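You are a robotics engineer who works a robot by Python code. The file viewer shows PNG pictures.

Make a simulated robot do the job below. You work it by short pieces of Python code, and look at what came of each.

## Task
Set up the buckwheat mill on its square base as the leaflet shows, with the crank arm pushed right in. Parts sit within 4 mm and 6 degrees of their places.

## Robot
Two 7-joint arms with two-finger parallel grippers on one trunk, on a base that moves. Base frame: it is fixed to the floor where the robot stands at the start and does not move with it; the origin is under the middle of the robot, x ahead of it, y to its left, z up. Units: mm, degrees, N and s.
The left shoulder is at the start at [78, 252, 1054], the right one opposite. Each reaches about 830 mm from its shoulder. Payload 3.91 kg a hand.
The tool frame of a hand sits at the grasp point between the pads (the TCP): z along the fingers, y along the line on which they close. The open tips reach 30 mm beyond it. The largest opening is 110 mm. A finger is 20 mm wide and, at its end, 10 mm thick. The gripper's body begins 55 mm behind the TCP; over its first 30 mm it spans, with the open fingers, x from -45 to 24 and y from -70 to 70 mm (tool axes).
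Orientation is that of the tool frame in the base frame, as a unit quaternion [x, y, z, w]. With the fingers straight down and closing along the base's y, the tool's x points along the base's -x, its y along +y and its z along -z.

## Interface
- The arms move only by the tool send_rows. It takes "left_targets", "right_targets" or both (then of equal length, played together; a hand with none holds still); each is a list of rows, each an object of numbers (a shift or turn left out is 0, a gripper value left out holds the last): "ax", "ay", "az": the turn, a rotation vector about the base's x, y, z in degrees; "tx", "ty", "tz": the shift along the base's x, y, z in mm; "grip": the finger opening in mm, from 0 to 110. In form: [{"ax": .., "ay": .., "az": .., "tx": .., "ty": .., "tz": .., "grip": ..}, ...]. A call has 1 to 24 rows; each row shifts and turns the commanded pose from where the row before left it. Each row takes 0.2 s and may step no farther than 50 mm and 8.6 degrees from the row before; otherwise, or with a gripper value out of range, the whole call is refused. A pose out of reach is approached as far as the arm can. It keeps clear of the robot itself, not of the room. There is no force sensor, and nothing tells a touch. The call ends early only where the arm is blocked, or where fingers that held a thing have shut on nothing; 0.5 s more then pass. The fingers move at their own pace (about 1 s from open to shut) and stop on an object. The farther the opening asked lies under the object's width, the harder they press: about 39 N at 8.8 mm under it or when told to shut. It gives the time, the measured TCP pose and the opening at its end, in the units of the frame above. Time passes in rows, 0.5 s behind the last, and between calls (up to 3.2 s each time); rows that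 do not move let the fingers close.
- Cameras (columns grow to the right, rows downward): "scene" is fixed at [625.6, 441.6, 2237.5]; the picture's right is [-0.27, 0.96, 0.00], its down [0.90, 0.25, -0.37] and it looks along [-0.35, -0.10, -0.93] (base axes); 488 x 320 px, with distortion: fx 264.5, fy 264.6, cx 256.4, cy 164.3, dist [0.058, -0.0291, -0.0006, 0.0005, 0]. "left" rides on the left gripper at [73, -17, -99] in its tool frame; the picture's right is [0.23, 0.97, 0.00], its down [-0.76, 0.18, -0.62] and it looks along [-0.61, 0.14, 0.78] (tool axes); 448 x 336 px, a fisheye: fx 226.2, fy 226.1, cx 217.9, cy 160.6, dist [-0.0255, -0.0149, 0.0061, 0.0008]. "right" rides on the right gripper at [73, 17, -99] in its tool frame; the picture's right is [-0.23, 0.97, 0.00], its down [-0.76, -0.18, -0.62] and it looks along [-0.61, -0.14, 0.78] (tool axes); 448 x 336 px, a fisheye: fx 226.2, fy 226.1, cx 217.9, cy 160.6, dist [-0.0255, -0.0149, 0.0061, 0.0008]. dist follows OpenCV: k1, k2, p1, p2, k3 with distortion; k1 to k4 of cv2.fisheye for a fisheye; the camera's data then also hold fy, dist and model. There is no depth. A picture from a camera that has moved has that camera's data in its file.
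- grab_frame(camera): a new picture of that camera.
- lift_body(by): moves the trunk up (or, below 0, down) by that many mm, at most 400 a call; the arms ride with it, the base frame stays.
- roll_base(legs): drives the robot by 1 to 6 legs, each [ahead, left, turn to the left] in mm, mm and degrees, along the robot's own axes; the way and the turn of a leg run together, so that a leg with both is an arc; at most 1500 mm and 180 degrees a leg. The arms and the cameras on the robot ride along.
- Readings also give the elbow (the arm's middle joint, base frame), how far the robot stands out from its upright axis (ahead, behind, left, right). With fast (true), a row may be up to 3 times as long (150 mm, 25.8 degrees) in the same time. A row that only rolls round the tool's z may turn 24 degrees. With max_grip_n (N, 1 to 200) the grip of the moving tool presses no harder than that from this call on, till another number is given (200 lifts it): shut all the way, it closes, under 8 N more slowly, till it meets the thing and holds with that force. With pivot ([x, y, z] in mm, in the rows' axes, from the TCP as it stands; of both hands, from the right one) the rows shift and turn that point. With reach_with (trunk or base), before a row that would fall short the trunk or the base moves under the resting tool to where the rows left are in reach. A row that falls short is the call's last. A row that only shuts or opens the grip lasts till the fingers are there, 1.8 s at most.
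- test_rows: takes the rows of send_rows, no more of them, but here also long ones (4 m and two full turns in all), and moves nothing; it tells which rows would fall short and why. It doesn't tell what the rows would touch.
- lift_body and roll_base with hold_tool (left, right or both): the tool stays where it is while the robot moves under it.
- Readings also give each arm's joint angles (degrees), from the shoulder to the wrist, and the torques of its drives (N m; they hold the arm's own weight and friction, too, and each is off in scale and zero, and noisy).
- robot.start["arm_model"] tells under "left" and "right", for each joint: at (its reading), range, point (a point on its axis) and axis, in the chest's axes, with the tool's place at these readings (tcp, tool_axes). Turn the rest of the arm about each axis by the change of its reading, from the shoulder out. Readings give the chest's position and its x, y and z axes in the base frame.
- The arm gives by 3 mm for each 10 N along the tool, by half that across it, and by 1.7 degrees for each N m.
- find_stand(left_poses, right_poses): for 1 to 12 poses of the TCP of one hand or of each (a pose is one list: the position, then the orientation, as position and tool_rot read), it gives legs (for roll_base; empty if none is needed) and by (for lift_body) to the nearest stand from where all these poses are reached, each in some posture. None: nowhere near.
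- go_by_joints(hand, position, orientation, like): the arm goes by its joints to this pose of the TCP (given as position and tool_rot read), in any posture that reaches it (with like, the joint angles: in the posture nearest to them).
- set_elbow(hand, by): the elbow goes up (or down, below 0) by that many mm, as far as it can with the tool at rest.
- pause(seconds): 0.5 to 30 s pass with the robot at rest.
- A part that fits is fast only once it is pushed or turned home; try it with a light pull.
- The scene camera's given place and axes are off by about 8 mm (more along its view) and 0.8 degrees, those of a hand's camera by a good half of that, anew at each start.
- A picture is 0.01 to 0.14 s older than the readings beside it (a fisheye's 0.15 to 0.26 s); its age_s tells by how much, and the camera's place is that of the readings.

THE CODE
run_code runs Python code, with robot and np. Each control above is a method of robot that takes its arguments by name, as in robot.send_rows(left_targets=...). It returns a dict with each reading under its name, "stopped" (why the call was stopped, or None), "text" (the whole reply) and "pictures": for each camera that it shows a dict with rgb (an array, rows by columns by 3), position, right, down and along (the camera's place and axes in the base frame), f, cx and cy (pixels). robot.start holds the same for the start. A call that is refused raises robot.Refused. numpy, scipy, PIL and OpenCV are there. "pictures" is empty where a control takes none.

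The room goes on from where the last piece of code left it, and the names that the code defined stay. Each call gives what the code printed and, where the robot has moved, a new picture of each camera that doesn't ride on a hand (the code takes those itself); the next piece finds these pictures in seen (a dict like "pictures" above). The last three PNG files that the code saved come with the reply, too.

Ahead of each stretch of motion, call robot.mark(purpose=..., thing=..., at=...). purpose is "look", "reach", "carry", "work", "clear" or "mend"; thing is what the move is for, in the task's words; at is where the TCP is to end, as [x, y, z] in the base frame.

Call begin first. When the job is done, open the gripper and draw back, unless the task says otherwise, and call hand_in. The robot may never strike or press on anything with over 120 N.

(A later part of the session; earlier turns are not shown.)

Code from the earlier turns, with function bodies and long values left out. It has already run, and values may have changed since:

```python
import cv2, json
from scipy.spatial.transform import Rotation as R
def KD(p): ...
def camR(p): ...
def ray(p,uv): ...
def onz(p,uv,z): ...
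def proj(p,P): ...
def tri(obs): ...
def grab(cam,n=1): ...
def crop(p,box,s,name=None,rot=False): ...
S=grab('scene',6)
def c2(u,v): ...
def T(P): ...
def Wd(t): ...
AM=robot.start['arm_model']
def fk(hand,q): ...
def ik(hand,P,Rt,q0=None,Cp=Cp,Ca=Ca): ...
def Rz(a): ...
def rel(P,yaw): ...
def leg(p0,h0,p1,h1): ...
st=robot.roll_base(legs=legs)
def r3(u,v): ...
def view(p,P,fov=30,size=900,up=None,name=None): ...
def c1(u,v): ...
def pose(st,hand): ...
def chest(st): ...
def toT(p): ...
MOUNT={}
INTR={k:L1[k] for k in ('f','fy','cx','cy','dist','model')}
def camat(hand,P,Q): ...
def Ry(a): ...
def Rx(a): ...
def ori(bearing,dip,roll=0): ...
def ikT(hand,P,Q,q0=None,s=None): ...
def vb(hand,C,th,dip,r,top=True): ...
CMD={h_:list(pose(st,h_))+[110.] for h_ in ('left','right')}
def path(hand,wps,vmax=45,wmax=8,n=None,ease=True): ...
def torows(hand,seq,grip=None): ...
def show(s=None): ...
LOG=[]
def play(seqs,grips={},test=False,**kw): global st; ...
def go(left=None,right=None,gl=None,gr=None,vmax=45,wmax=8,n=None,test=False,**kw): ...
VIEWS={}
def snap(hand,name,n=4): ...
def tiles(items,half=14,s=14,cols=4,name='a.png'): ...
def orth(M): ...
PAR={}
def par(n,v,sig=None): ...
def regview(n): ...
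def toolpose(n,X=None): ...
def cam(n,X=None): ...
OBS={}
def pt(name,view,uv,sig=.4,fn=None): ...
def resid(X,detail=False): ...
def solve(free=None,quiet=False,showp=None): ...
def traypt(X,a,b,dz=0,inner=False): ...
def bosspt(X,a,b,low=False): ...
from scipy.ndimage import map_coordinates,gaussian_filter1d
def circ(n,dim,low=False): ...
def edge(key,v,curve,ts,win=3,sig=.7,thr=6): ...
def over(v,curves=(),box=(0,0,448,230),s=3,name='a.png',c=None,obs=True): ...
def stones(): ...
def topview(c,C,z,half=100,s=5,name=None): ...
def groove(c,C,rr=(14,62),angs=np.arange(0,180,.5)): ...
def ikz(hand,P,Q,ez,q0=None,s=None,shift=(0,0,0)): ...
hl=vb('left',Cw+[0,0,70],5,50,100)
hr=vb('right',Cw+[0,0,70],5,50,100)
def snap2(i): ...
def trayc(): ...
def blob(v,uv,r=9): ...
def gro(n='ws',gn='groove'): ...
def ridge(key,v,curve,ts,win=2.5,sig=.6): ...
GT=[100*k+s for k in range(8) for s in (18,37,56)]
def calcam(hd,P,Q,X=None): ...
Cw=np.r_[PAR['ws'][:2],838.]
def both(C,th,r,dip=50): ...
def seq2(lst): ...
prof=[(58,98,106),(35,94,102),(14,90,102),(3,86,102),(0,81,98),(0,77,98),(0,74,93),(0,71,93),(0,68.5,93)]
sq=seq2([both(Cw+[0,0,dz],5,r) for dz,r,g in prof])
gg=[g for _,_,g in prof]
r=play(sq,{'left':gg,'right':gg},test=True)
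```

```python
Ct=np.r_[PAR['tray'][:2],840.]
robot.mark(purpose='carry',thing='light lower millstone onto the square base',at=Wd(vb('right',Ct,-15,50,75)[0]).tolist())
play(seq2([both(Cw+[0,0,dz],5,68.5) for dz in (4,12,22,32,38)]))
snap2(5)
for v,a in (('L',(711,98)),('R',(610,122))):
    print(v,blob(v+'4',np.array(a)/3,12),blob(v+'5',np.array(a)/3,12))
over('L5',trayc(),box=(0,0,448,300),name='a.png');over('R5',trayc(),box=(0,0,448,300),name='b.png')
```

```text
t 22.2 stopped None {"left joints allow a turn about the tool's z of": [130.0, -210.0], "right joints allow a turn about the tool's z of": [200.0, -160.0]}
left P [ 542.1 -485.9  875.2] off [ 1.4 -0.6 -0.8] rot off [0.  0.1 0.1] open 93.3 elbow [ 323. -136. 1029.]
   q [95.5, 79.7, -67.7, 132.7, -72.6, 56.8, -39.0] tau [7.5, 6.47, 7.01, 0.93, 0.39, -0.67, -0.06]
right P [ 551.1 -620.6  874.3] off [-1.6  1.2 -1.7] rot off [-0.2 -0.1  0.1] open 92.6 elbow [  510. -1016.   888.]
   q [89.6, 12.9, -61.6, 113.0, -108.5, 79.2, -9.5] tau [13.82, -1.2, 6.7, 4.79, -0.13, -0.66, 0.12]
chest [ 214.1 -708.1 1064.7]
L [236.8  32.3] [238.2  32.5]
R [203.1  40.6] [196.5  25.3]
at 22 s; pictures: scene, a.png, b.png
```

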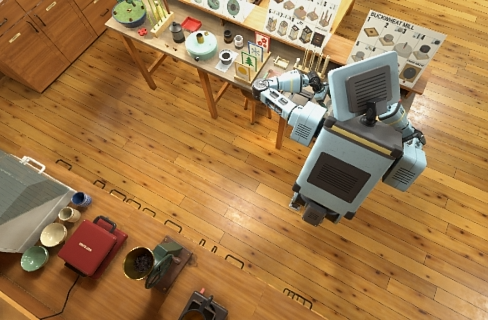

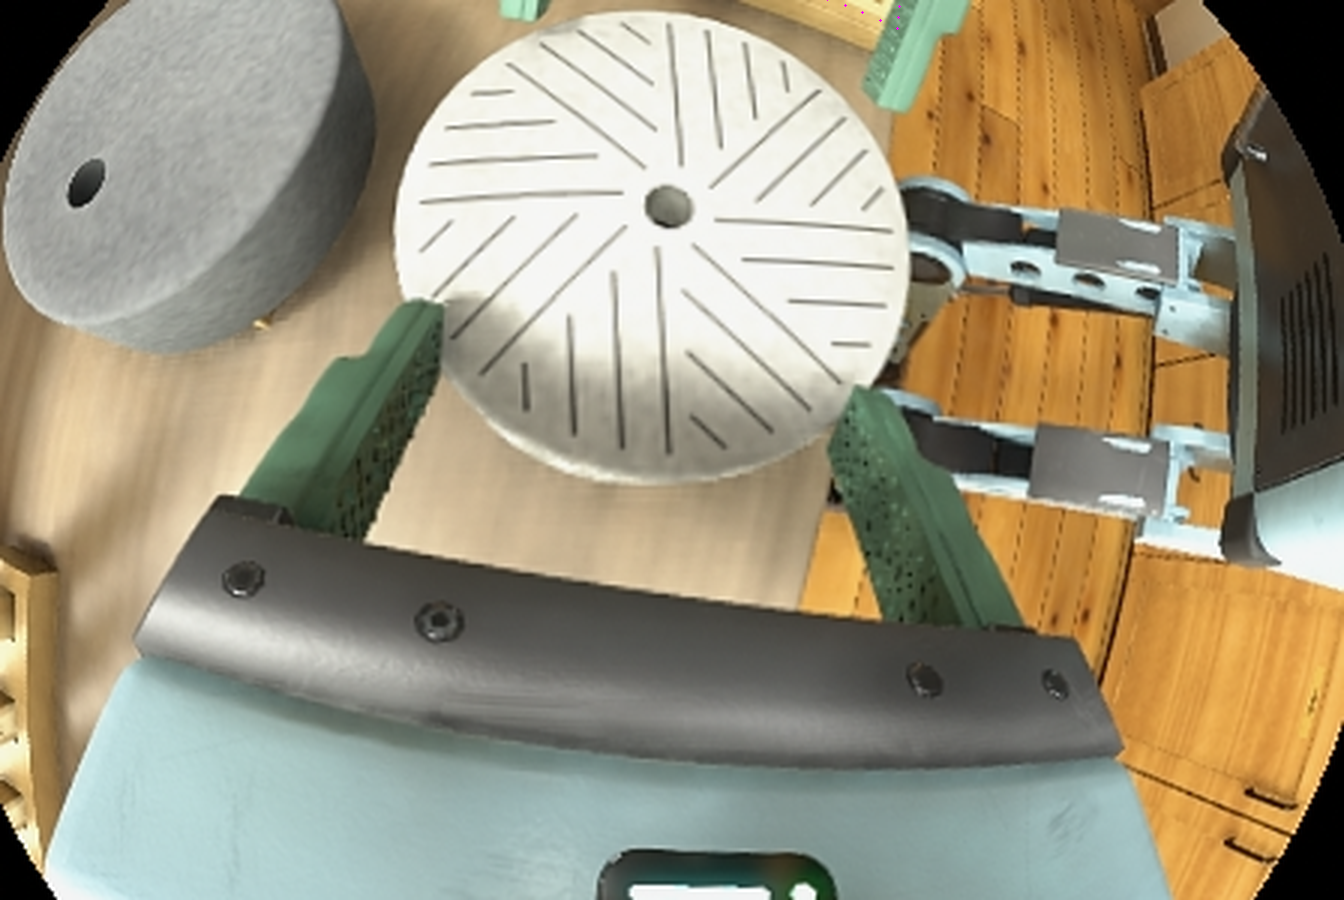

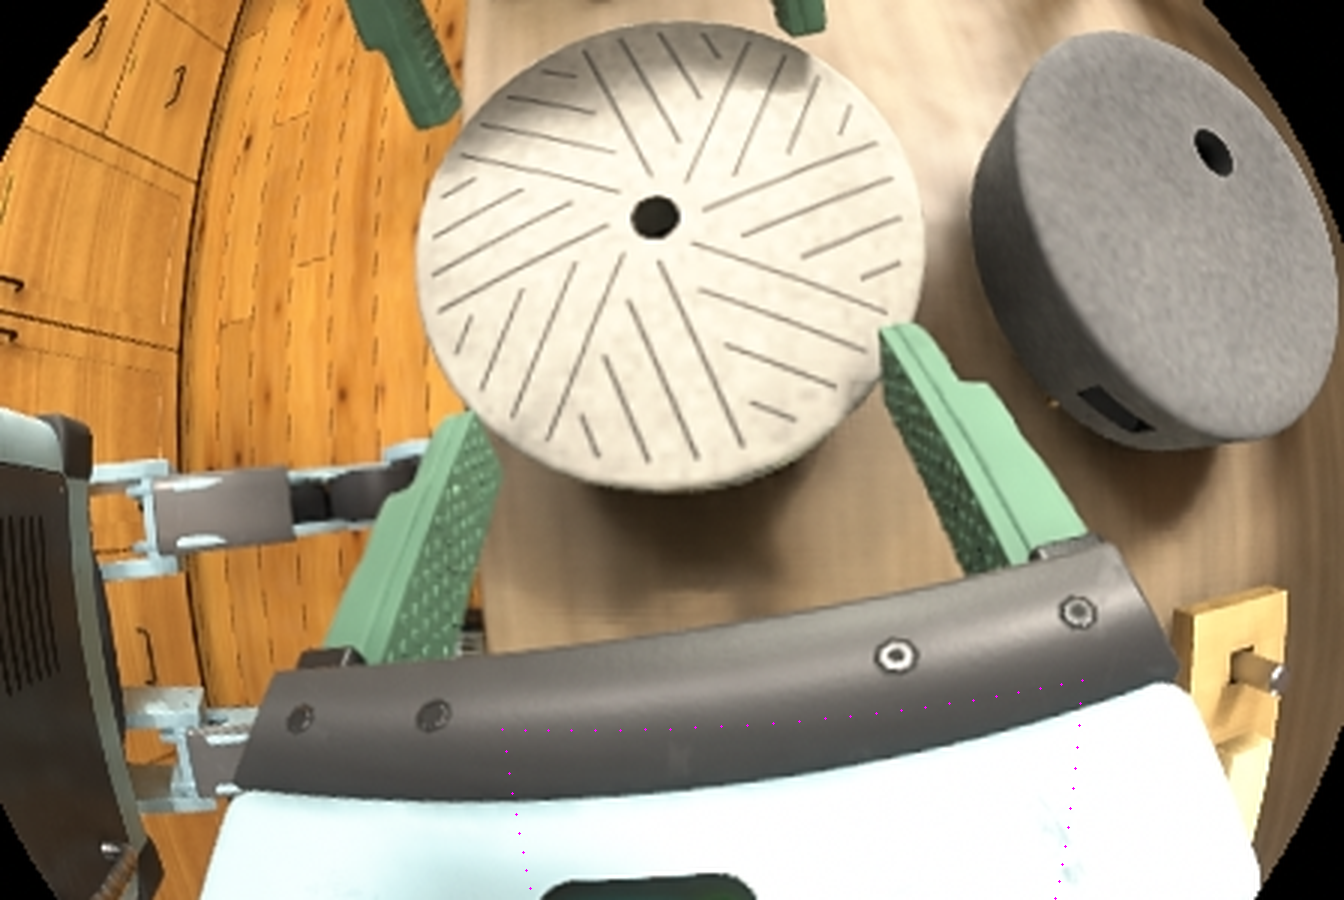

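```python
def jac(hand,s):
    q=np.array(s[hand+'_joint angles']);c,a=chest(s);p0,R0_,_=fk(hand,q);J=[]
    for i in range(7):
        d=q.copy();d[i]+=.01;p,Rm,_=fk(hand,d)
        J.append(np.r_[a@(p-p0)/1000,a@R.from_matrix(Rm@R0_.T).as_rotvec()]/np.radians(.01))
    return np.array(J)
def gfeat(hand,s):
    q=np.array(s[hand+'_joint angles']);c,a=chest(s)
    def hs(q):
        p,Rm,pts=fk(hand,q);return np.array([(a@x)[2] for x in (pts[3],pts[5],p,Rm[:,0]*100)])/1000
    h0=hs(q);return np.array([(hs(q+.01*np.eye(7)[i])-h0)/np.radians(.01) for i in range(7)])
FREE={'left':[robot.start,LOG[0],LOG[1],LOG[3]],'right':[robot.start,LOG[0],LOG[1],LOG[3]]}
WT=1/np.array([.6,.6,.4,.5,.12,.15,.1])
def force(hand,s,tip=(9.5,0,30),verbose=True):
    Af=np.vstack([np.c_[gfeat(hand,x),np.eye(7)]*WT[:,None] for x in FREE[hand]]+[np.c_[np.zeros((7,4)),np.diag(WT)]]);b=np.concatenate([np.array(x[hand+'_joint torques'])*WT for x in FREE[hand]]+[np.zeros(7)])
    w=np.linalg.lstsq(Af,b,rcond=None)[0]
    tau=np.array(s[hand+'_joint torques'])-np.c_[gfeat(hand,s),np.eye(7)]@w
    J=jac(hand,s);r=pose(s,hand)[1].apply(tip)/1000
    Jp=J[:,:3]+np.cross(J[:,3:],r)
    F=np.linalg.lstsq(Jp*WT[:,None],tau*WT,rcond=None)[0]
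    if verbose: print(hand,'force by hand',F,'resid',(tau-Jp@F).round(2).tolist())
    return F
for s in LOG[1:]:
    for hd in ('left','right'): force(hd,s)
def fit_dark_static(i):
    edge('dlow','R%d'%i,circ('ds','ddim',True),np.arange(-190,-110,10),2.5)
    edge('dlow','L%d'%i,circ('ds','ddim',True),np.arange(105,200,10),2.5)
def fit_white(i,name,init,yaw,holes=None,rims=None):
    par(name,np.r_[init,0,0],[50,50,50,2,2]);par('g'+name,[yaw])
    vs=['L%d'%i,'R%d'%i];free=[name,'g'+name]+['v_'+v for v in vs]
    for k,v in enumerate(vs):
        pt(name,v,blob(v,np.array(holes[k])/3 if holes else proj(cam(v),PAR[name][:3]),12),.3)
    solve(free,True)
    for w in (4,2):
        for v in vs: ridge('gro',v,gro(name,'g'+name),GT,w)
        edge('wtop',vs[0],circ(name,'wdim'),np.r_[np.arange(-190,-130,12),np.arange(-40,10,12)],w)
        edge('wtop',vs[1],circ(name,'wdim'),np.arange(-210,30,12),w)
        solve(free,w==4)
for i,hs in ((4,((711,98),(610,122))),(5,((668,206),(655,217)))):
    fit_dark_static(i);fit_white(i,'ws%d'%i,PAR['ws'],20,hs)
view(cam('R4'),toolpose('R4')[0]+toolpose('R4')[1].apply([0,48,25]),25,800,name='a.png');
view(cam('L5'),toolpose('R5')[0]+toolpose('R5')[1].apply([0,-50,20]),25,800,name='b.png');
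```

```text
left force by hand [0.1 0.8 0.4] resid [0.85, -0.33, -0.1, 0.31, -0.06, 0.04, -0.04]
right force by hand [ 0.1 -0.2  0.2] resid [0.54, -0.55, -0.11, 0.18, -0.04, 0.08, 0.04]
left force by hand [  3.4 -23.7  -0.3] resid [0.56, -0.2, -0.1, 0.19, -0.03, 0.04, 0.08]
right force by hand [ 0.8 27.5 -3. ] resid [0.49, 0.65, -0.31, 0.04, 0.03, -0.09, 0.1]
left force by hand [-0.2  0.   0.4] resid [-0.96, 0.66, 0.08, -0.11, 0.05, -0.09, -0.0]
right force by hand [ 0.1 -0.   0.4] resid [-0.39, 0.59, -0.05, 0.48, -0.02, -0.08, -0.03]
ws4 [546.87, -553.75, 840.94, 0.95, 0.37] +- [0.4, 0.4, 0.6, 0.5, 0.3]
gws4 [26.87] +- [0.3]
v_L4 [0.17, 0.05, -0.92, 0.01, 0.0, -0.0] +- [0.4, 0.4, 0.6, 0.1, 0.1, 0.1]
v_R4 [-0.34, -0.81, 0.36, 0.0, 0.01, -0.01] +- [0.4, 0.4, 0.5, 0.1, 0.1, 0.1]
big: {('ws4', 'R4'): 3.1, ('gro', 'L4'): 1.5, ('gro', 'R4'): 1.6}
ws5 [546.8, -551.19, 841.99, 0.49, -0.38] +- [0.3, 0.4, 0.6, 0.5, 0.3]
gws5 [51.42] +- [0.2]
v_L5 [-0.91, 1.2, -0.32, 0.02, 0.01, 0.02] +- [0.4, 0.4, 0.6, 0.1, 0.1, 0.1]
v_R5 [-0.33, 0.12, -0.29, -0.01, 0.02, 0.01] +- [0.3, 0.4, 0.5, 0.1, 0.1, 0.1]
big: {('ws4', 'R4'): 3.1, ('gro', 'L4'): 1.5, ('gro', 'R4'): 1.6}
at 22 s; pictures: a.png, b.png
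```

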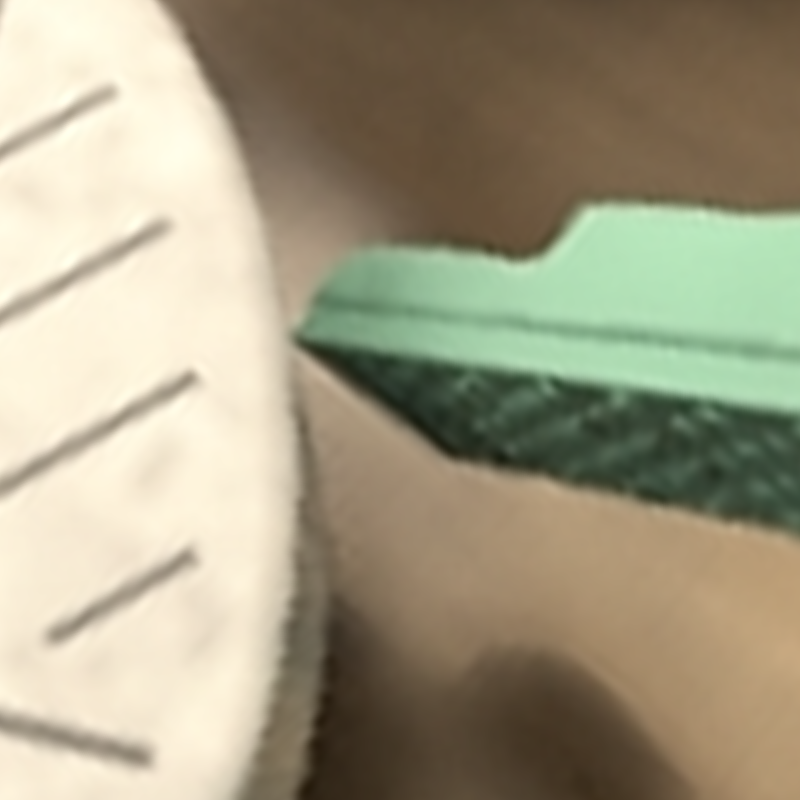

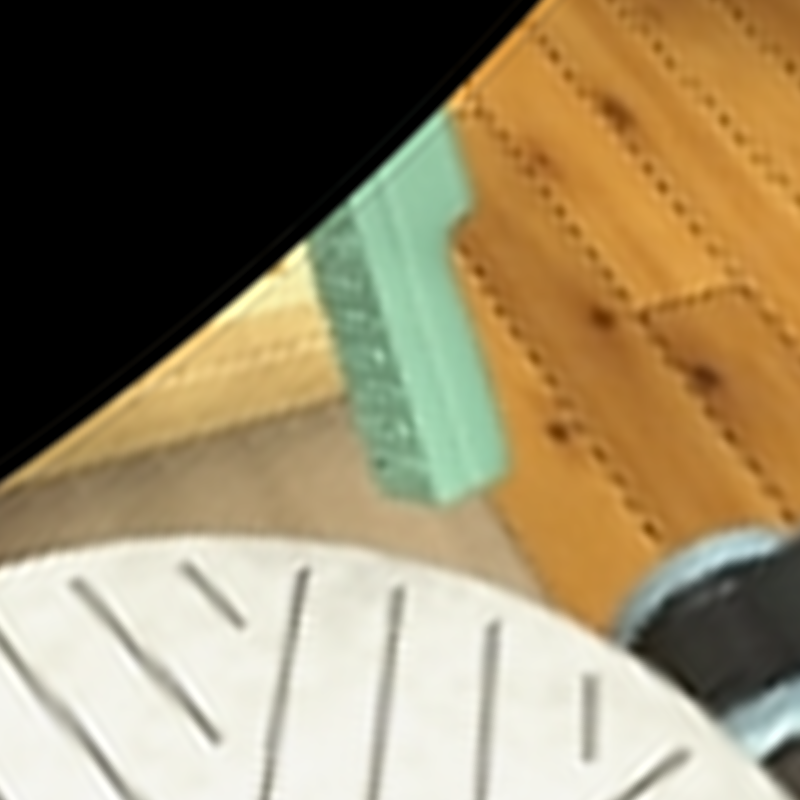

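```python
def fit_white(i,name,init,yaw,holes=None,br=13):
    par(name,np.r_[init[:3],0,0],[50,50,50,2,2]);par('g'+name,[yaw],[5])
    vs=['L%d'%i,'R%d'%i];free=[name,'g'+name]+['v_'+v for v in vs]
    for k,v in enumerate(vs):
        OBS.pop(('gro',v),None);OBS.pop(('wtop',v),None)
        pt(name,v,blob(v,np.array(holes[k])/3 if holes else proj(cam(v),PAR[name][:3]),br),.3)
    solve(free,True)
    for w in (4,2):
        for v in vs: ridge('gro',v,gro(name,'g'+name),GT,w)
        edge('wtop',vs[0],circ(name,'wdim'),np.r_[np.arange(-190,-130,12),np.arange(-40,10,12)],w)
        edge('wtop',vs[1],circ(name,'wdim'),np.r_[np.arange(-210,-140,12),np.arange(-30,40,12)],w)
        solve(free,w==4)
def blob(v,uv,r=9):
    im=VIEWS[v]['rgb'].astype(float).mean(2);uv=np.array(uv,float);g=np.mgrid[0:336,0:448]
    for _ in range(3):
        d=np.hypot(g[1]-uv[0],g[0]-uv[1]);bg=np.median(im[(d>r)&(d<r+2)]);m=d<=r
        fg=im[m].min();dark=im[m&(im<(bg+fg)/2)];fg=np.percentile(dark,75)
        core=cv2.morphologyEx((m&(im<(bg+fg)/2)).astype(np.uint8),cv2.MORPH_OPEN,np.ones((3,3),np.uint8))
        m=cv2.dilate(core,np.ones((3,3),np.uint8))>0
        w=np.clip((bg-im-.15*(bg-fg))/(.7*(bg-fg)),0,1)*m;uv=np.array([(w*g[1]).sum(),(w*g[0]).sum()])/w.sum()
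    return uv
for i,hs in ((4,((711,98),(610,122))),(5,((668,206),(655,217)))):
    fit_white(i,'ws%d'%i,PAR['ws'],20,hs)
Cw=np.r_[PAR['ws5'][:2],832.]
prof=[(43,76,110),(36,81,110),(18,81,110),(5,79,110),(0,75,110),(0,70,110),(0,66,110),(0,62,110),(0,58,99),(0,55,99),(0,54,99)]
sq=seq2([both(Cw+[0,0,dz],5,r) for dz,r,g in prof]);gg=[g for _,_,g in prof]
r=play(sq,{'left':gg,'right':gg},test=True)
```

```text
ws4 [546.65, -553.86, 841.57, 0.03, -0.28] +- [0.3, 0.4, 0.5, 0.4, 0.2]
gws4 [20.31] +- [0.1]
v_L4 [-0.05, 0.72, -0.27, -0.0, -0.02, -0.04] +- [0.3, 0.4, 0.5, 0.1, 0.1, 0.1]
v_R4 [-0.07, -1.55, 0.32, 0.01, 0.02, 0.03] +- [0.3, 0.4, 0.5, 0.1, 0.1, 0.1]
big: {}
ws5 [546.78, -551.24, 841.94, 0.32, -0.38] +- [0.3, 0.4, 0.6, 0.5, 0.3]
gws5 [17.97] +- [0.1]
v_L5 [-0.93, 1.36, -0.28, 0.02, 0.0, 0.01] +- [0.3, 0.4, 0.5, 0.1, 0.1, 0.1]
v_R5 [-0.26, -0.07, -0.22, -0.01, 0.03, 0.01] +- [0.3, 0.4, 0.6, 0.1, 0.1, 0.1]
big: {}
every row is in reach
at 22 s; pictures: scene
```

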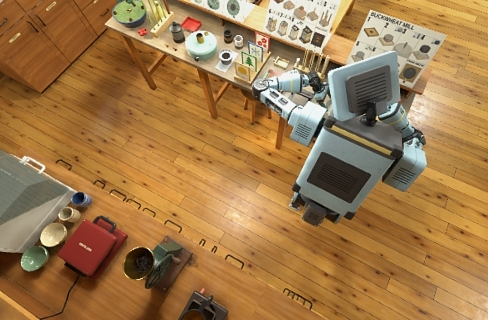

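```python
robot.mark(purpose='mend',thing='light lower millstone, firmer hold',at=Wd(vb('right',Cw,5,50,69)[0]).tolist())
play(sq,{'left':gg,'right':gg})
for hd in ('left','right'): force(hd,st)
snap2(6)
over('L6',trayc(),box=(0,0,448,300),name='a.png');over('R6',trayc(),box=(0,0,448,300),name='b.png')
```

```text
t 24.8 stopped None {"left joints allow a turn about the tool's z of": [130.0, -210.0], "right joints allow a turn about the tool's z of": [210.0, -170.0]}
left P [ 541.3 -482.   833.7] off [-0.7 15.5  1.7] rot off [2.8 0.4 0.4] open 105.8 elbow [ 326. -141. 1017.]
   q [95.5, 78.4, -74.9, 131.3, -78.8, 54.1, -39.3] tau [10.16, -13.01, 9.77, 10.34, 3.62, -7.21, 0.14]
right P [ 553.3 -620.8  830.6] off [  1.8 -15.8  -1.4] rot off [-2.6 -0.2 -0.3] open 106.5 elbow [  496. -1015.   870.]
   q [86.5, 13.2, -64.8, 110.7, -112.2, 77.6, -12.1] tau [13.64, -19.6, 5.7, 7.84, 0.5, -8.39, 0.24]
chest [ 212.6 -708.5 1065.3]
left force by hand [  9.5 -47.8  -2.1] resid [-0.21, -0.82, 0.5, 0.1, -0.05, 0.13, 0.15]
right force by hand [ 0.8 47.4 -1.9] resid [0.38, 1.02, -0.41, 0.46, 0.0, -0.14, 0.05]
at 25 s; pictures: scene, a.png, b.png
```

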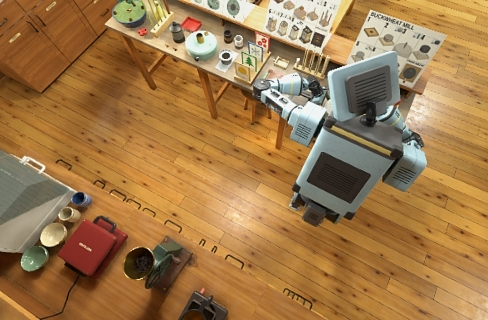

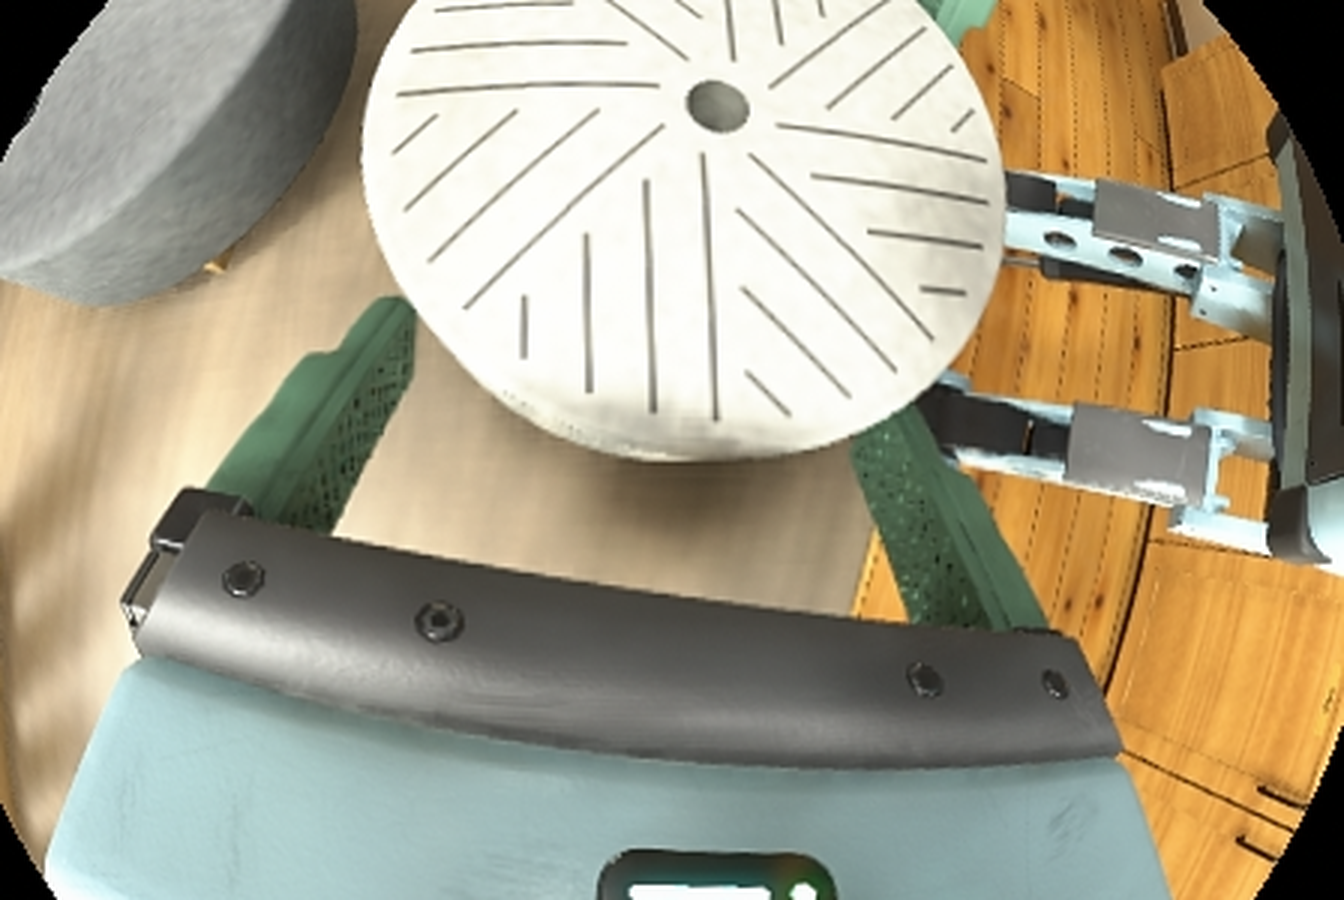

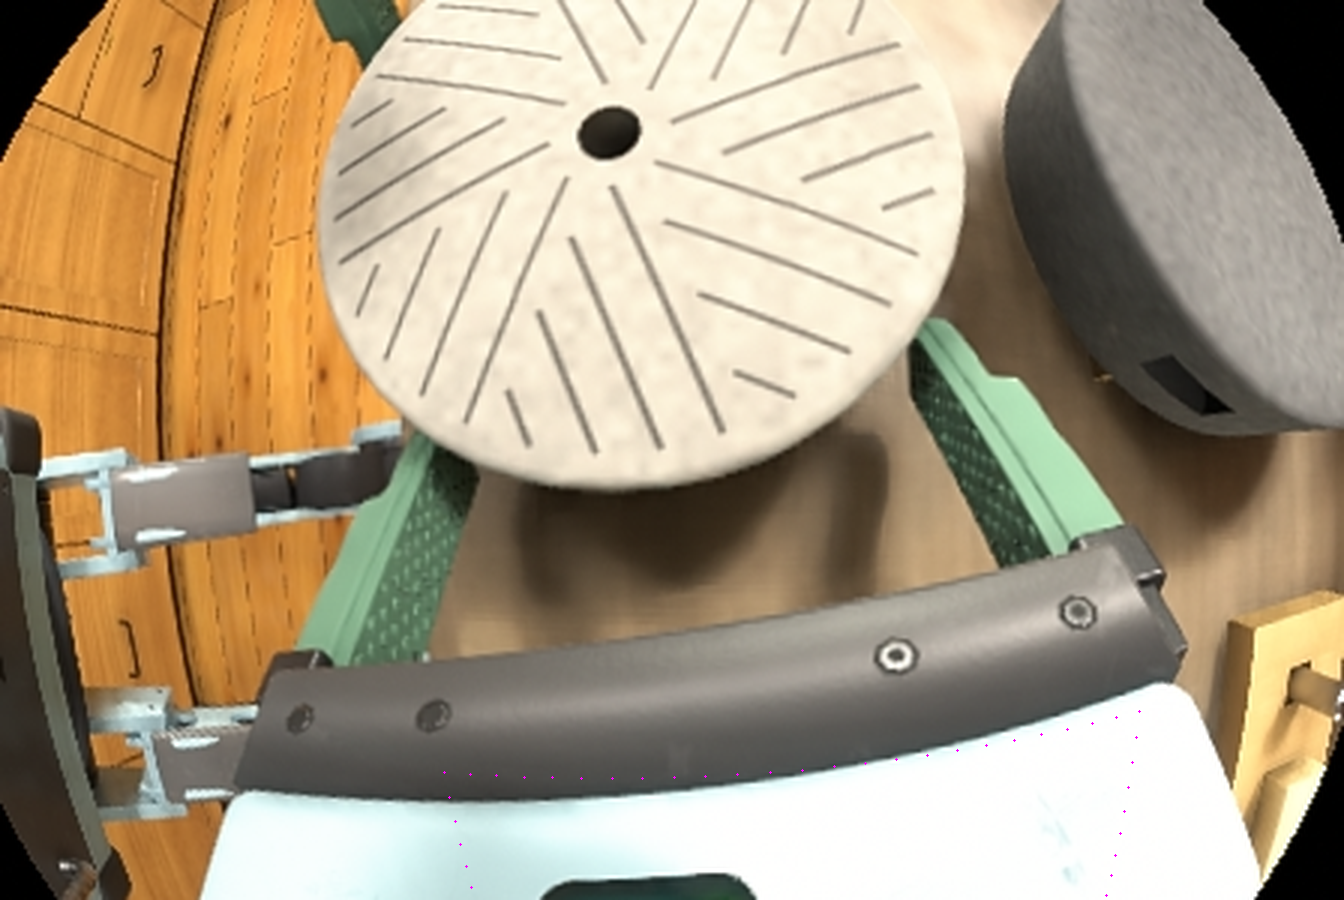

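```python
robot.mark(purpose='carry',thing='light lower millstone onto the square base',at=Wd(vb('right',Ct,-13,50,69)[0]).tolist())
play(seq2([both(Cw+[0,0,dz],5,54) for dz in (2,5,9,12)]))
for hd in ('left','right'): force(hd,st)
snap2(7)
for v,a in (('L',(718,106)),('R',(609,132))):
    print(v,blob(v+'6',np.array(a)/3,14),blob(v+'7',np.array(a)/3,14))
over('L7',trayc(),box=(0,0,448,300),name='a.png');over('R7',trayc(),box=(0,0,448,300),name='b.png')
```

```text
t 26.2 stopped None {"left joints allow a turn about the tool's z of": [130.0, -210.0], "right joints allow a turn about the tool's z of": [200.0, -170.0]}
left P [ 543.8 -481.2  841. ] off [ 1.8 16.2 -3. ] rot off [3.  0.5 0.5] open 105.8 elbow [ 328. -134. 1019.]
   q [96.4, 78.5, -73.9, 131.6, -78.1, 55.3, -38.4] tau [10.82, -11.36, 10.85, 13.02, 4.92, -7.26, 0.02]
right P [ 556.2 -619.   835.3] off [  4.8 -13.9  -8.7] rot off [-3.9 -0.2 -0.1] open 106.4 elbow [  502. -1014.   877.]
   q [87.6, 12.5, -64.9, 110.4, -111.9, 79.0, -11.3] tau [17.27, -22.52, 11.03, 10.87, 1.13, -10.67, 0.38]
chest [ 213.6 -707.8 1065.1]
left force by hand [  2.9 -45.8   7.2] resid [-0.86, 0.5, 0.3, 0.61, -0.05, -0.05, 0.09]
right force by hand [-0.4 48.3 12.3] resid [-0.34, 1.82, -0.22, 0.35, 0.07, -0.25, 0.2]
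L [238.7  35.1] [238.2  35. ]
R [202.7  44. ] [202.2  44.7]
at 26 s; pictures: scene, a.png, b.png
```

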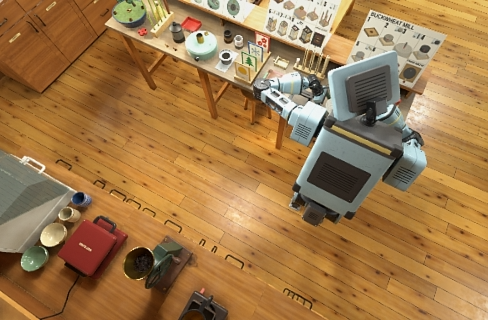

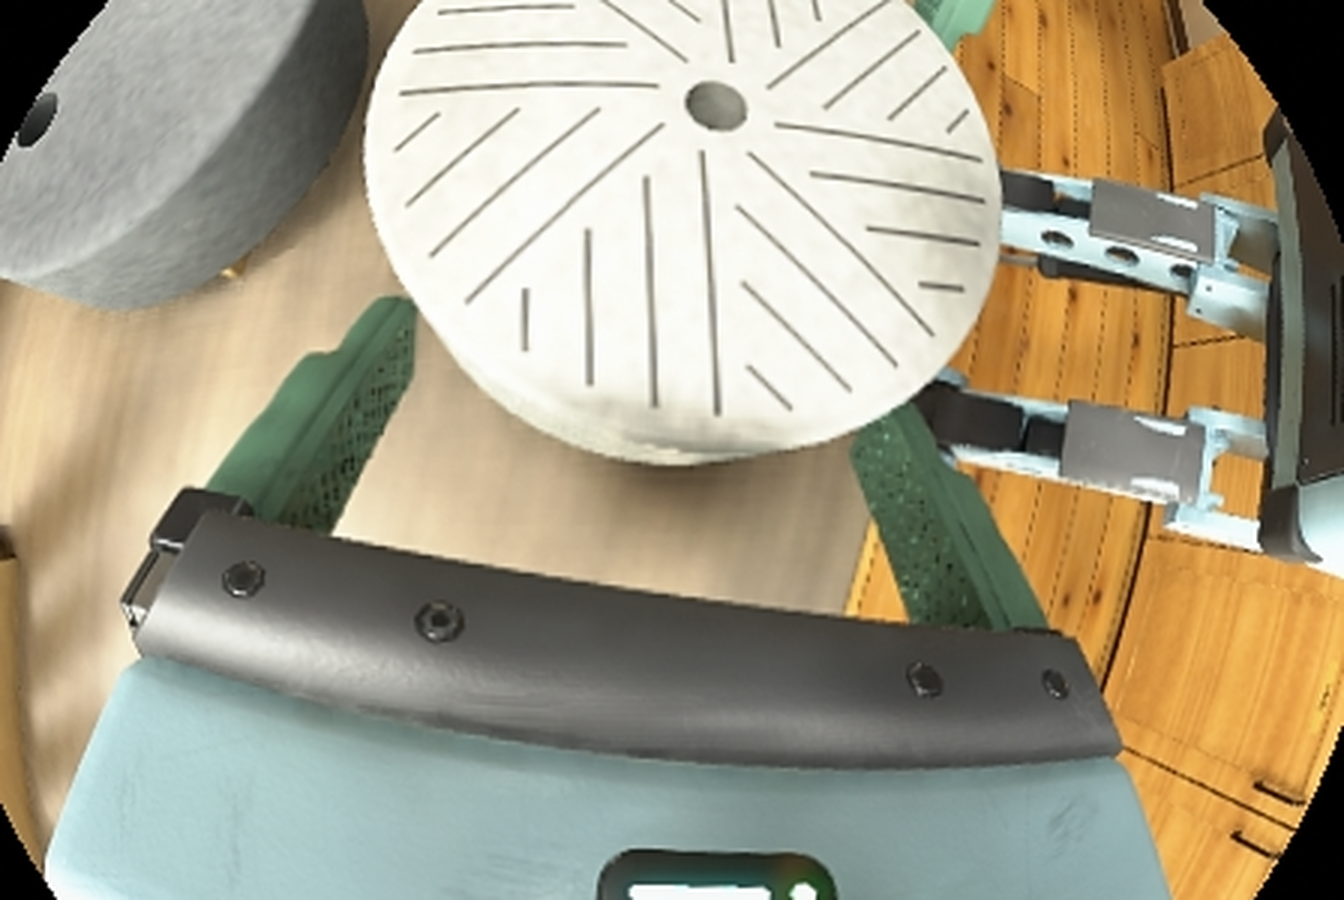

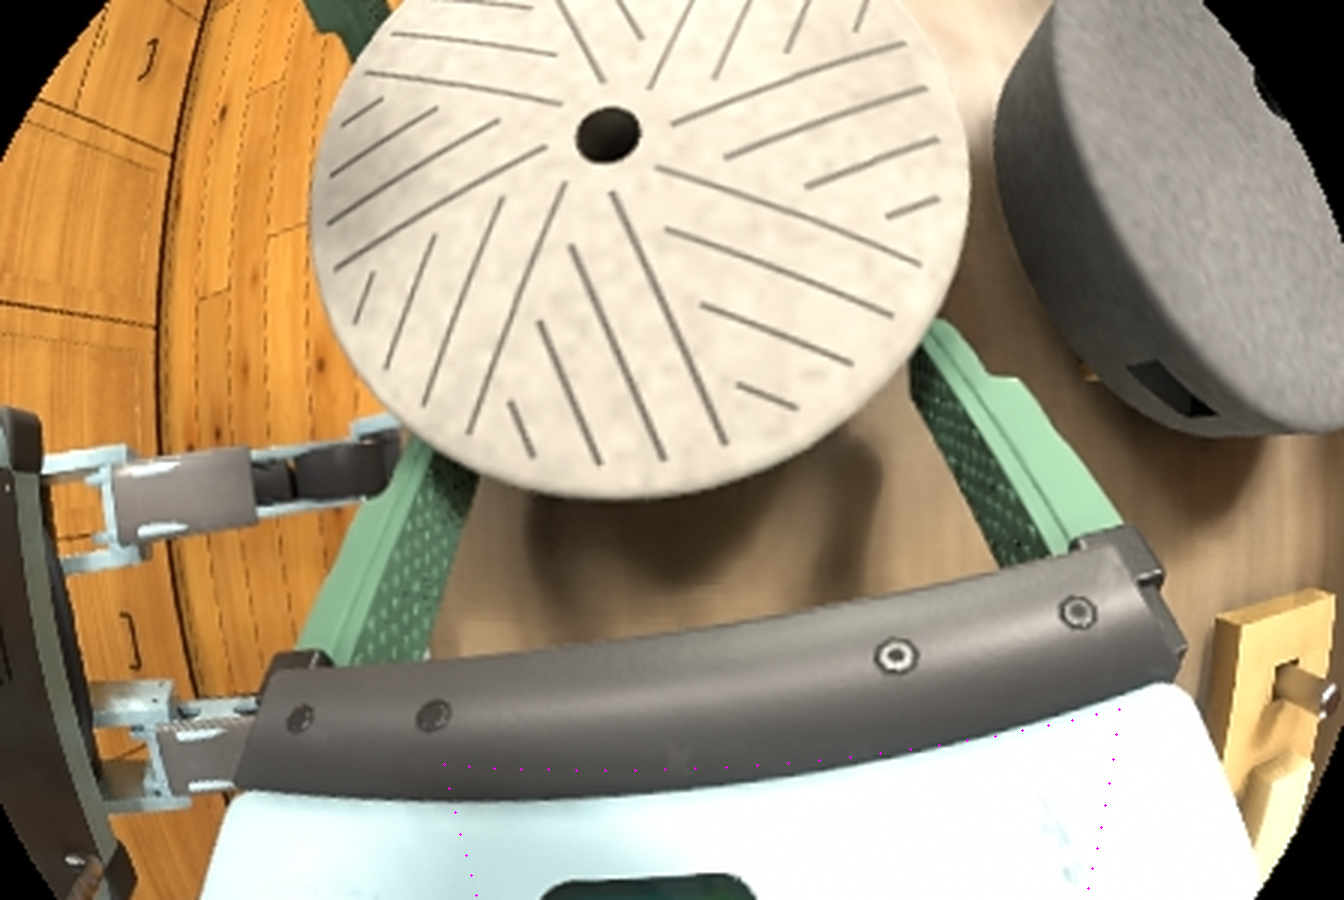

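```python
snap2(8)
for v,a in (('L',(718,106)),('R',(609,132))):
    print(v,blob(v+'7',np.array(a)/3,14).round(2).tolist(),blob(v+'8',np.array(a)/3,14).round(2).tolist(),VIEWS[v+'8']['position']-VIEWS[v+'7']['position'])
for i in (6,7):
    fit_dark_static(i);fit_white(i,'ws%d'%i,PAR['ws5'],18,((718,106),(609,132)),14)
```

```text
L [238.21, 35.04] [238.2, 35.04] [0. 0. 0.]
R [202.24, 44.71] [202.24, 44.71] [0. 0. 0.]
ws6 [547.24, -551.2, 841.37, 0.05, -0.28] +- [0.3, 0.4, 0.5, 0.4, 0.2]
gws6 [17.36] +- [0.1]
v_L6 [-0.32, 1.35, -0.31, 0.0, -0.02, -0.03] +- [0.3, 0.4, 0.5, 0.1, 0.1, 0.1]
v_R6 [0.35, 0.03, 0.52, 0.01, 0.01, 0.07] +- [0.3, 0.4, 0.5, 0.1, 0.1, 0.1]
big: {('dlow', 'L6'): 1.6}
ws7 [549.52, -552.38, 847.41, 2.51, 0.02] +- [0.3, 0.3, 0.5, 0.4, 0.2]
gws7 [17.44] +- [0.1]
v_L7 [0.12, 0.45, -0.27, 0.0, -0.01, -0.03] +- [0.3, 0.4, 0.5, 0.1, 0.1, 0.1]
v_R7 [-0.49, -0.41, 0.11, -0.0, 0.02, 0.05] +- [0.3, 0.4, 0.5, 0.1, 0.1, 0.1]
big: {('dlow', 'L6'): 1.6, ('dlow', 'L7'): 1.6}
at 26 s; pictures: none, as the robot has not moved
```

```python
def simarm(hand,seq,s=None,q0=None,sub=3):
    s=s or st;c,a=chest(s);q=np.array(s[hand+'_joint angles'] if q0 is None else q0,float);lo,hi=np.array(AM[hand]['range']).T;out=[]
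    for P_,Q_ in seq:
        for _ in range(sub+2):
            p0,R0_,_=fk(hand,q);J=[]
            for i in range(7):
                d=q.copy();d[i]+=.01;p,Rm,_=fk(hand,d);J.append(np.r_[a@(p-p0),a@R.from_matrix(Rm@R0_.T).as_rotvec()*300]/.01)
            J=np.array(J).T;e=np.r_[P_-(a@p0+c),R.from_matrix(Q_.as_matrix()@(a@R0_).T).as_rotvec()*300]
            dq=np.linalg.pinv(J)@e
            bad=((q+dq>hi-1)&(dq>0))|((q+dq<lo+1)&(dq<0))
            if bad.any(): J[:,bad]=0;dq=J.T@np.linalg.solve(J@J.T+.05*np.eye(6),e)
            q=q+dq*min(1,8/max(np.abs(dq).max(),1e-9))
        pts=fk(hand,q)[2]@a.T+c
        out.append((q.copy(),pts[3],pts[5],np.linalg.norm(e)))
    return out
save={k:list(v) for k,v in CMD.items()}
for hd,tg in (('left',hl),('right',hr)):
    CMD[hd][:2]=pose(LOG[0],hd);o=simarm(hd,path(hd,[tg],n=17),LOG[0]);print(hd,o[-1][0],o[-1][1],'real',LOG[1][hd+'_joint angles'],T(LOG[1][hd+'_elbow']))
    o=simarm(hd,[pose(x,hd) for x in LOG[2:]],LOG[1])
    for x,y in zip(o,LOG[2:]): print('   ',x[1],T(y[hd+'_elbow']))
CMD.update(save)
def smooth(t): return t*t*(3-2*t)
C0=Cw+[0,0,12];C1=np.r_[PAR['tray'][:2]-[2.7,0],862.]
lst=[both(C0+[0,0,6],5,54),both(C0+[0,0,16],5,54)]
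for t in np.linspace(0,1,13)[1:]:
    s_=smooth(t);C=C0+(C1-C0)*s_;C[2]=np.interp(t,[0,.1,.25,.7,1],[860,870,878,876,862]);lst.append(both(C,5-17.5*s_,54))
sq=seq2(lst)
for hd in ('left','right'):
    for x in simarm(hd,sq[hd])[1::2]: print(hd,x[0].round(),x[1].round(),x[2].round(),round(x[3],1))
for n,a,b in (('roof plate',(560,2),(938,140)),): pass
view(cam('L1'),(548,-320,810),36,900,up=(1,0,0),name='a.png');
crop(S,(270,70,330,120),16,'b.png');
```

```text
left [ 94.2  84.5 -59.5 131.2 -64.1  62.5 -43.9] [ 297.7 -128.8 1038.6] real [100.3, 84.8, -66.4, 131.2, -64.0, 61.5, -44.3] [ 295.6 -130.  1043.6]
    [ 319.6 -134.7 1020.5] [ 319.6 -133.9 1019.8]
    [ 324.5 -135.5 1026. ] [ 322.5 -136.4 1028.7]
    [ 327.8 -137.4 1016.3] [ 326.2 -140.9 1017.4]
    [ 329.  -137.6 1017.8] [ 328.4 -133.8 1019. ]
right [  92.9   17.1  -57.5  116.4 -102.1   81.8   -8.9] [  514.6 -1038.9   904.4] real [92.3, 16.7, -57.4, 116.2, -102.6, 82.1, -8.8] [  513.9 -1037.5   901. ]
    [  497.5 -1025.7   869.4] [  496.5 -1024.1   870.8]
    [  509.8 -1014.2   884.9] [  509.8 -1015.5   888. ]
    [  499.9 -1016.5   870. ] [  495.8 -1014.9   869.7]
    [  504.7 -1011.2   875.8] [  501.7 -1013.5   877.2]
left [ 97.  78. -73. 133. -76.  54. -37.] [ 334. -139. 1020.] [ 531. -376. 1006.] 0.0
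left [100.  74. -72. 133. -76.  56. -34.] [ 353. -146. 1016.] [ 537. -393. 1019.] 0.0
left [102.  65. -72. 131. -80.  58. -28.] [ 398. -169. 1002.] [ 551. -437. 1023.] 0.0
left [104.  53. -74. 127. -84.  60. -24.] [ 452. -211.  988.] [ 570. -494. 1022.] 0.0
left [105.  42. -76. 121. -86.  61. -23.] [ 496. -261.  980.] [ 588. -553. 1022.] 0.0
left [106.  33. -77. 115. -86.  62. -24.] [ 521. -304.  974.] [ 602. -598. 1015.] 0.0
left [105.  30. -78. 112. -87.  61. -25.] [ 528. -321.  969.] [ 608. -617. 1008.] 0.0
right [  88.   11.  -63.  111. -111.   78.  -10.] [  506. -1002.   877.] [ 562. -727. 1006.] 0.0
right [  89.   13.  -61.  114. -110.   79.   -8.] [  507. -1016.   882.] [ 560. -745. 1019.] 0.0
right [  87.   20.  -58.  120. -108.   80.   -6.] [  495. -1056.   881.] [ 554. -789. 1023.] 0.0
right [  84.   30.  -54.  127. -106.   80.   -6.] [  470. -1109.   881.] [ 547. -846. 1022.] 0.0
right [  81.   40.  -49.  131. -103.   78.   -7.] [  436. -1160.   889.] [ 539. -902. 1022.] 0.0
right [  77.   48.  -45.  133. -101.   75.  -10.] [  402. -1197.   898.] [ 534. -944. 1015.] 0.0
right [  74.   52.  -44.  133. -100.   73.  -12.] [  385. -1211.   902.] [ 531. -961. 1008.] 0.0
at 26 s; pictures: a.png, b.png
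```

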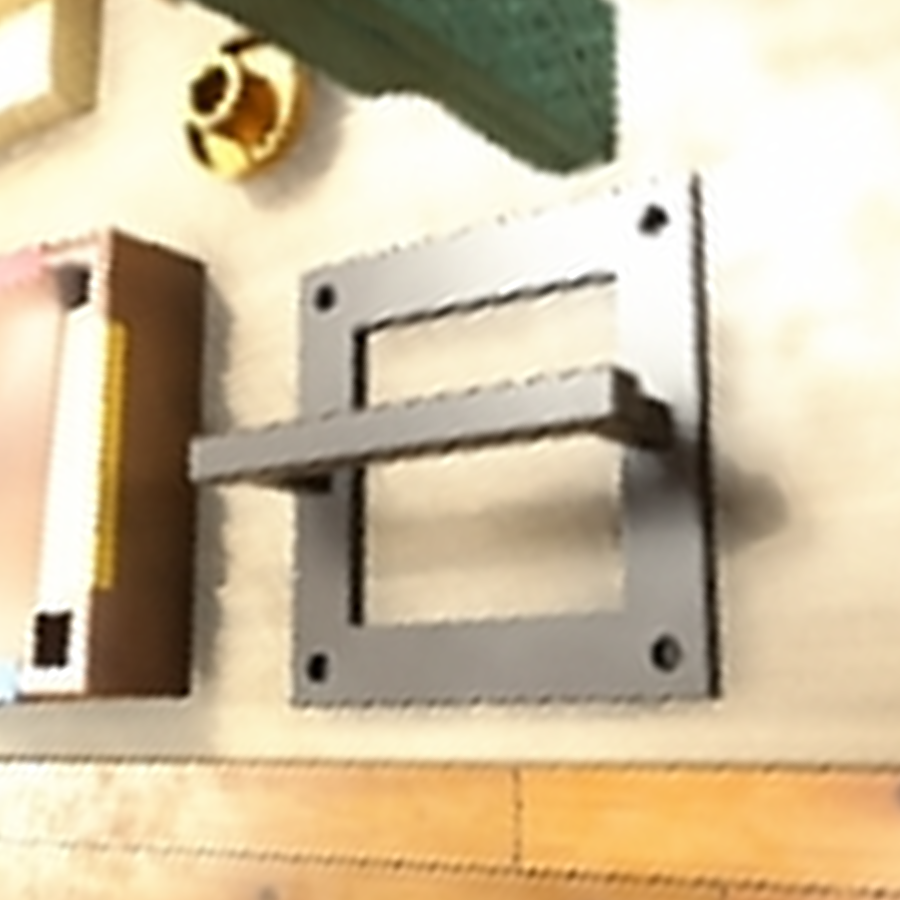

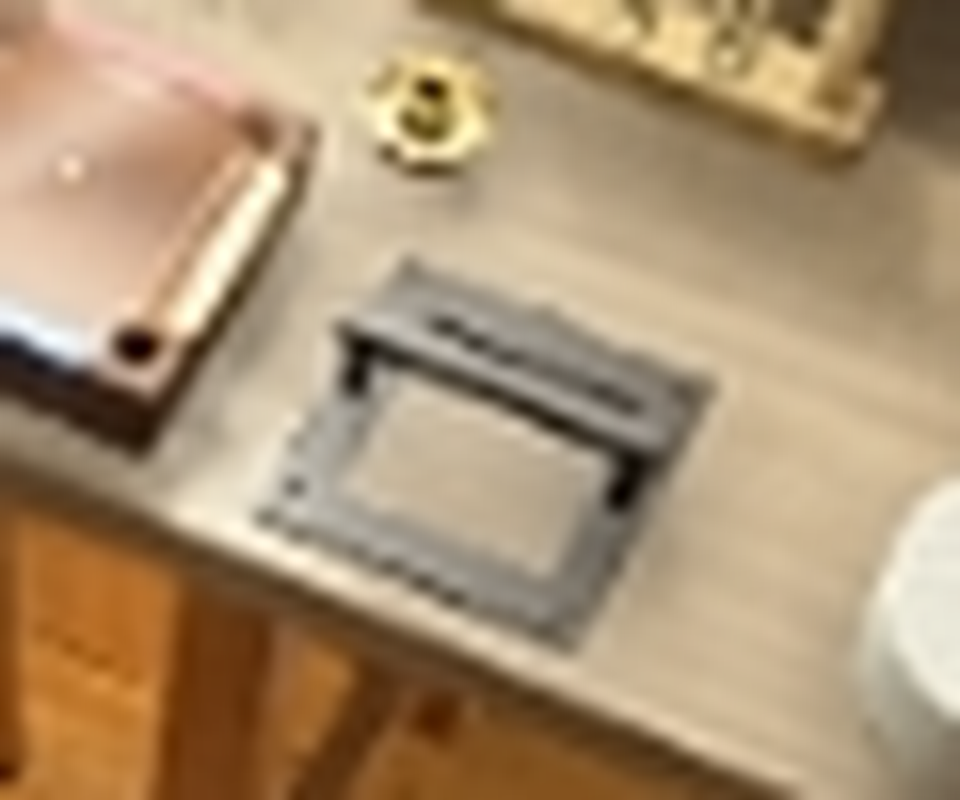

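```python
r=play(sq,test=True)
if 'every row is in reach' in r['text']:
    play(sq)
    for hd in ('left','right'): force(hd,st)
    snap2(9)
    for v,a in (('L',(718,106)),('R',(609,132))): print(v,blob(v+'9',np.array(a)/3,14))
    over('L9',trayc(),box=(0,0,448,300),name='a.png');over('R9',trayc(),box=(0,0,448,300),name='b.png')
```

```text
every row is in reach
t 29.4 stopped None {"left joints allow a turn about the tool's z of": [140.0, -200.0], "right joints allow a turn about the tool's z of": [190.0, -160.0]}
left P [ 587.6 -719.7  856.8] off [ 6.3 16.4 -5.2] rot off [ 3.2 -0.2  0.2] open 105.8 elbow [ 524. -315.  977.]
   q [106.8, 31.3, -78.9, 111.6, -86.4, 63.9, -25.4] tau [18.03, -20.59, 15.01, 8.59, 3.18, -8.87, 0.35]
right P [ 556.  -855.8  854.9] off [ -1.9 -14.3  -7.1] rot off [-3.2  1.  -0.4] open 106.4 elbow [  386. -1220.   905.]
   q [74.8, 53.0, -44.2, 133.3, -99.6, 75.0, -11.8] tau [15.93, -11.36, 8.22, 9.79, 1.92, -9.88, 0.22]
chest [ 213.4 -709.2 1064.2]
left force by hand [ -6.9 -45.5   8.9] resid [0.46, -1.26, 0.21, -0.11, -0.04, 0.2, 0.38]
right force by hand [ 9.8 45.9 10. ] resid [-0.04, 1.79, -0.48, 0.4, 0.0, -0.21, 0.08]
L [239.   35.4]
R [202.8  43.9]
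at 29 s; pictures: scene, a.png, b.png
```

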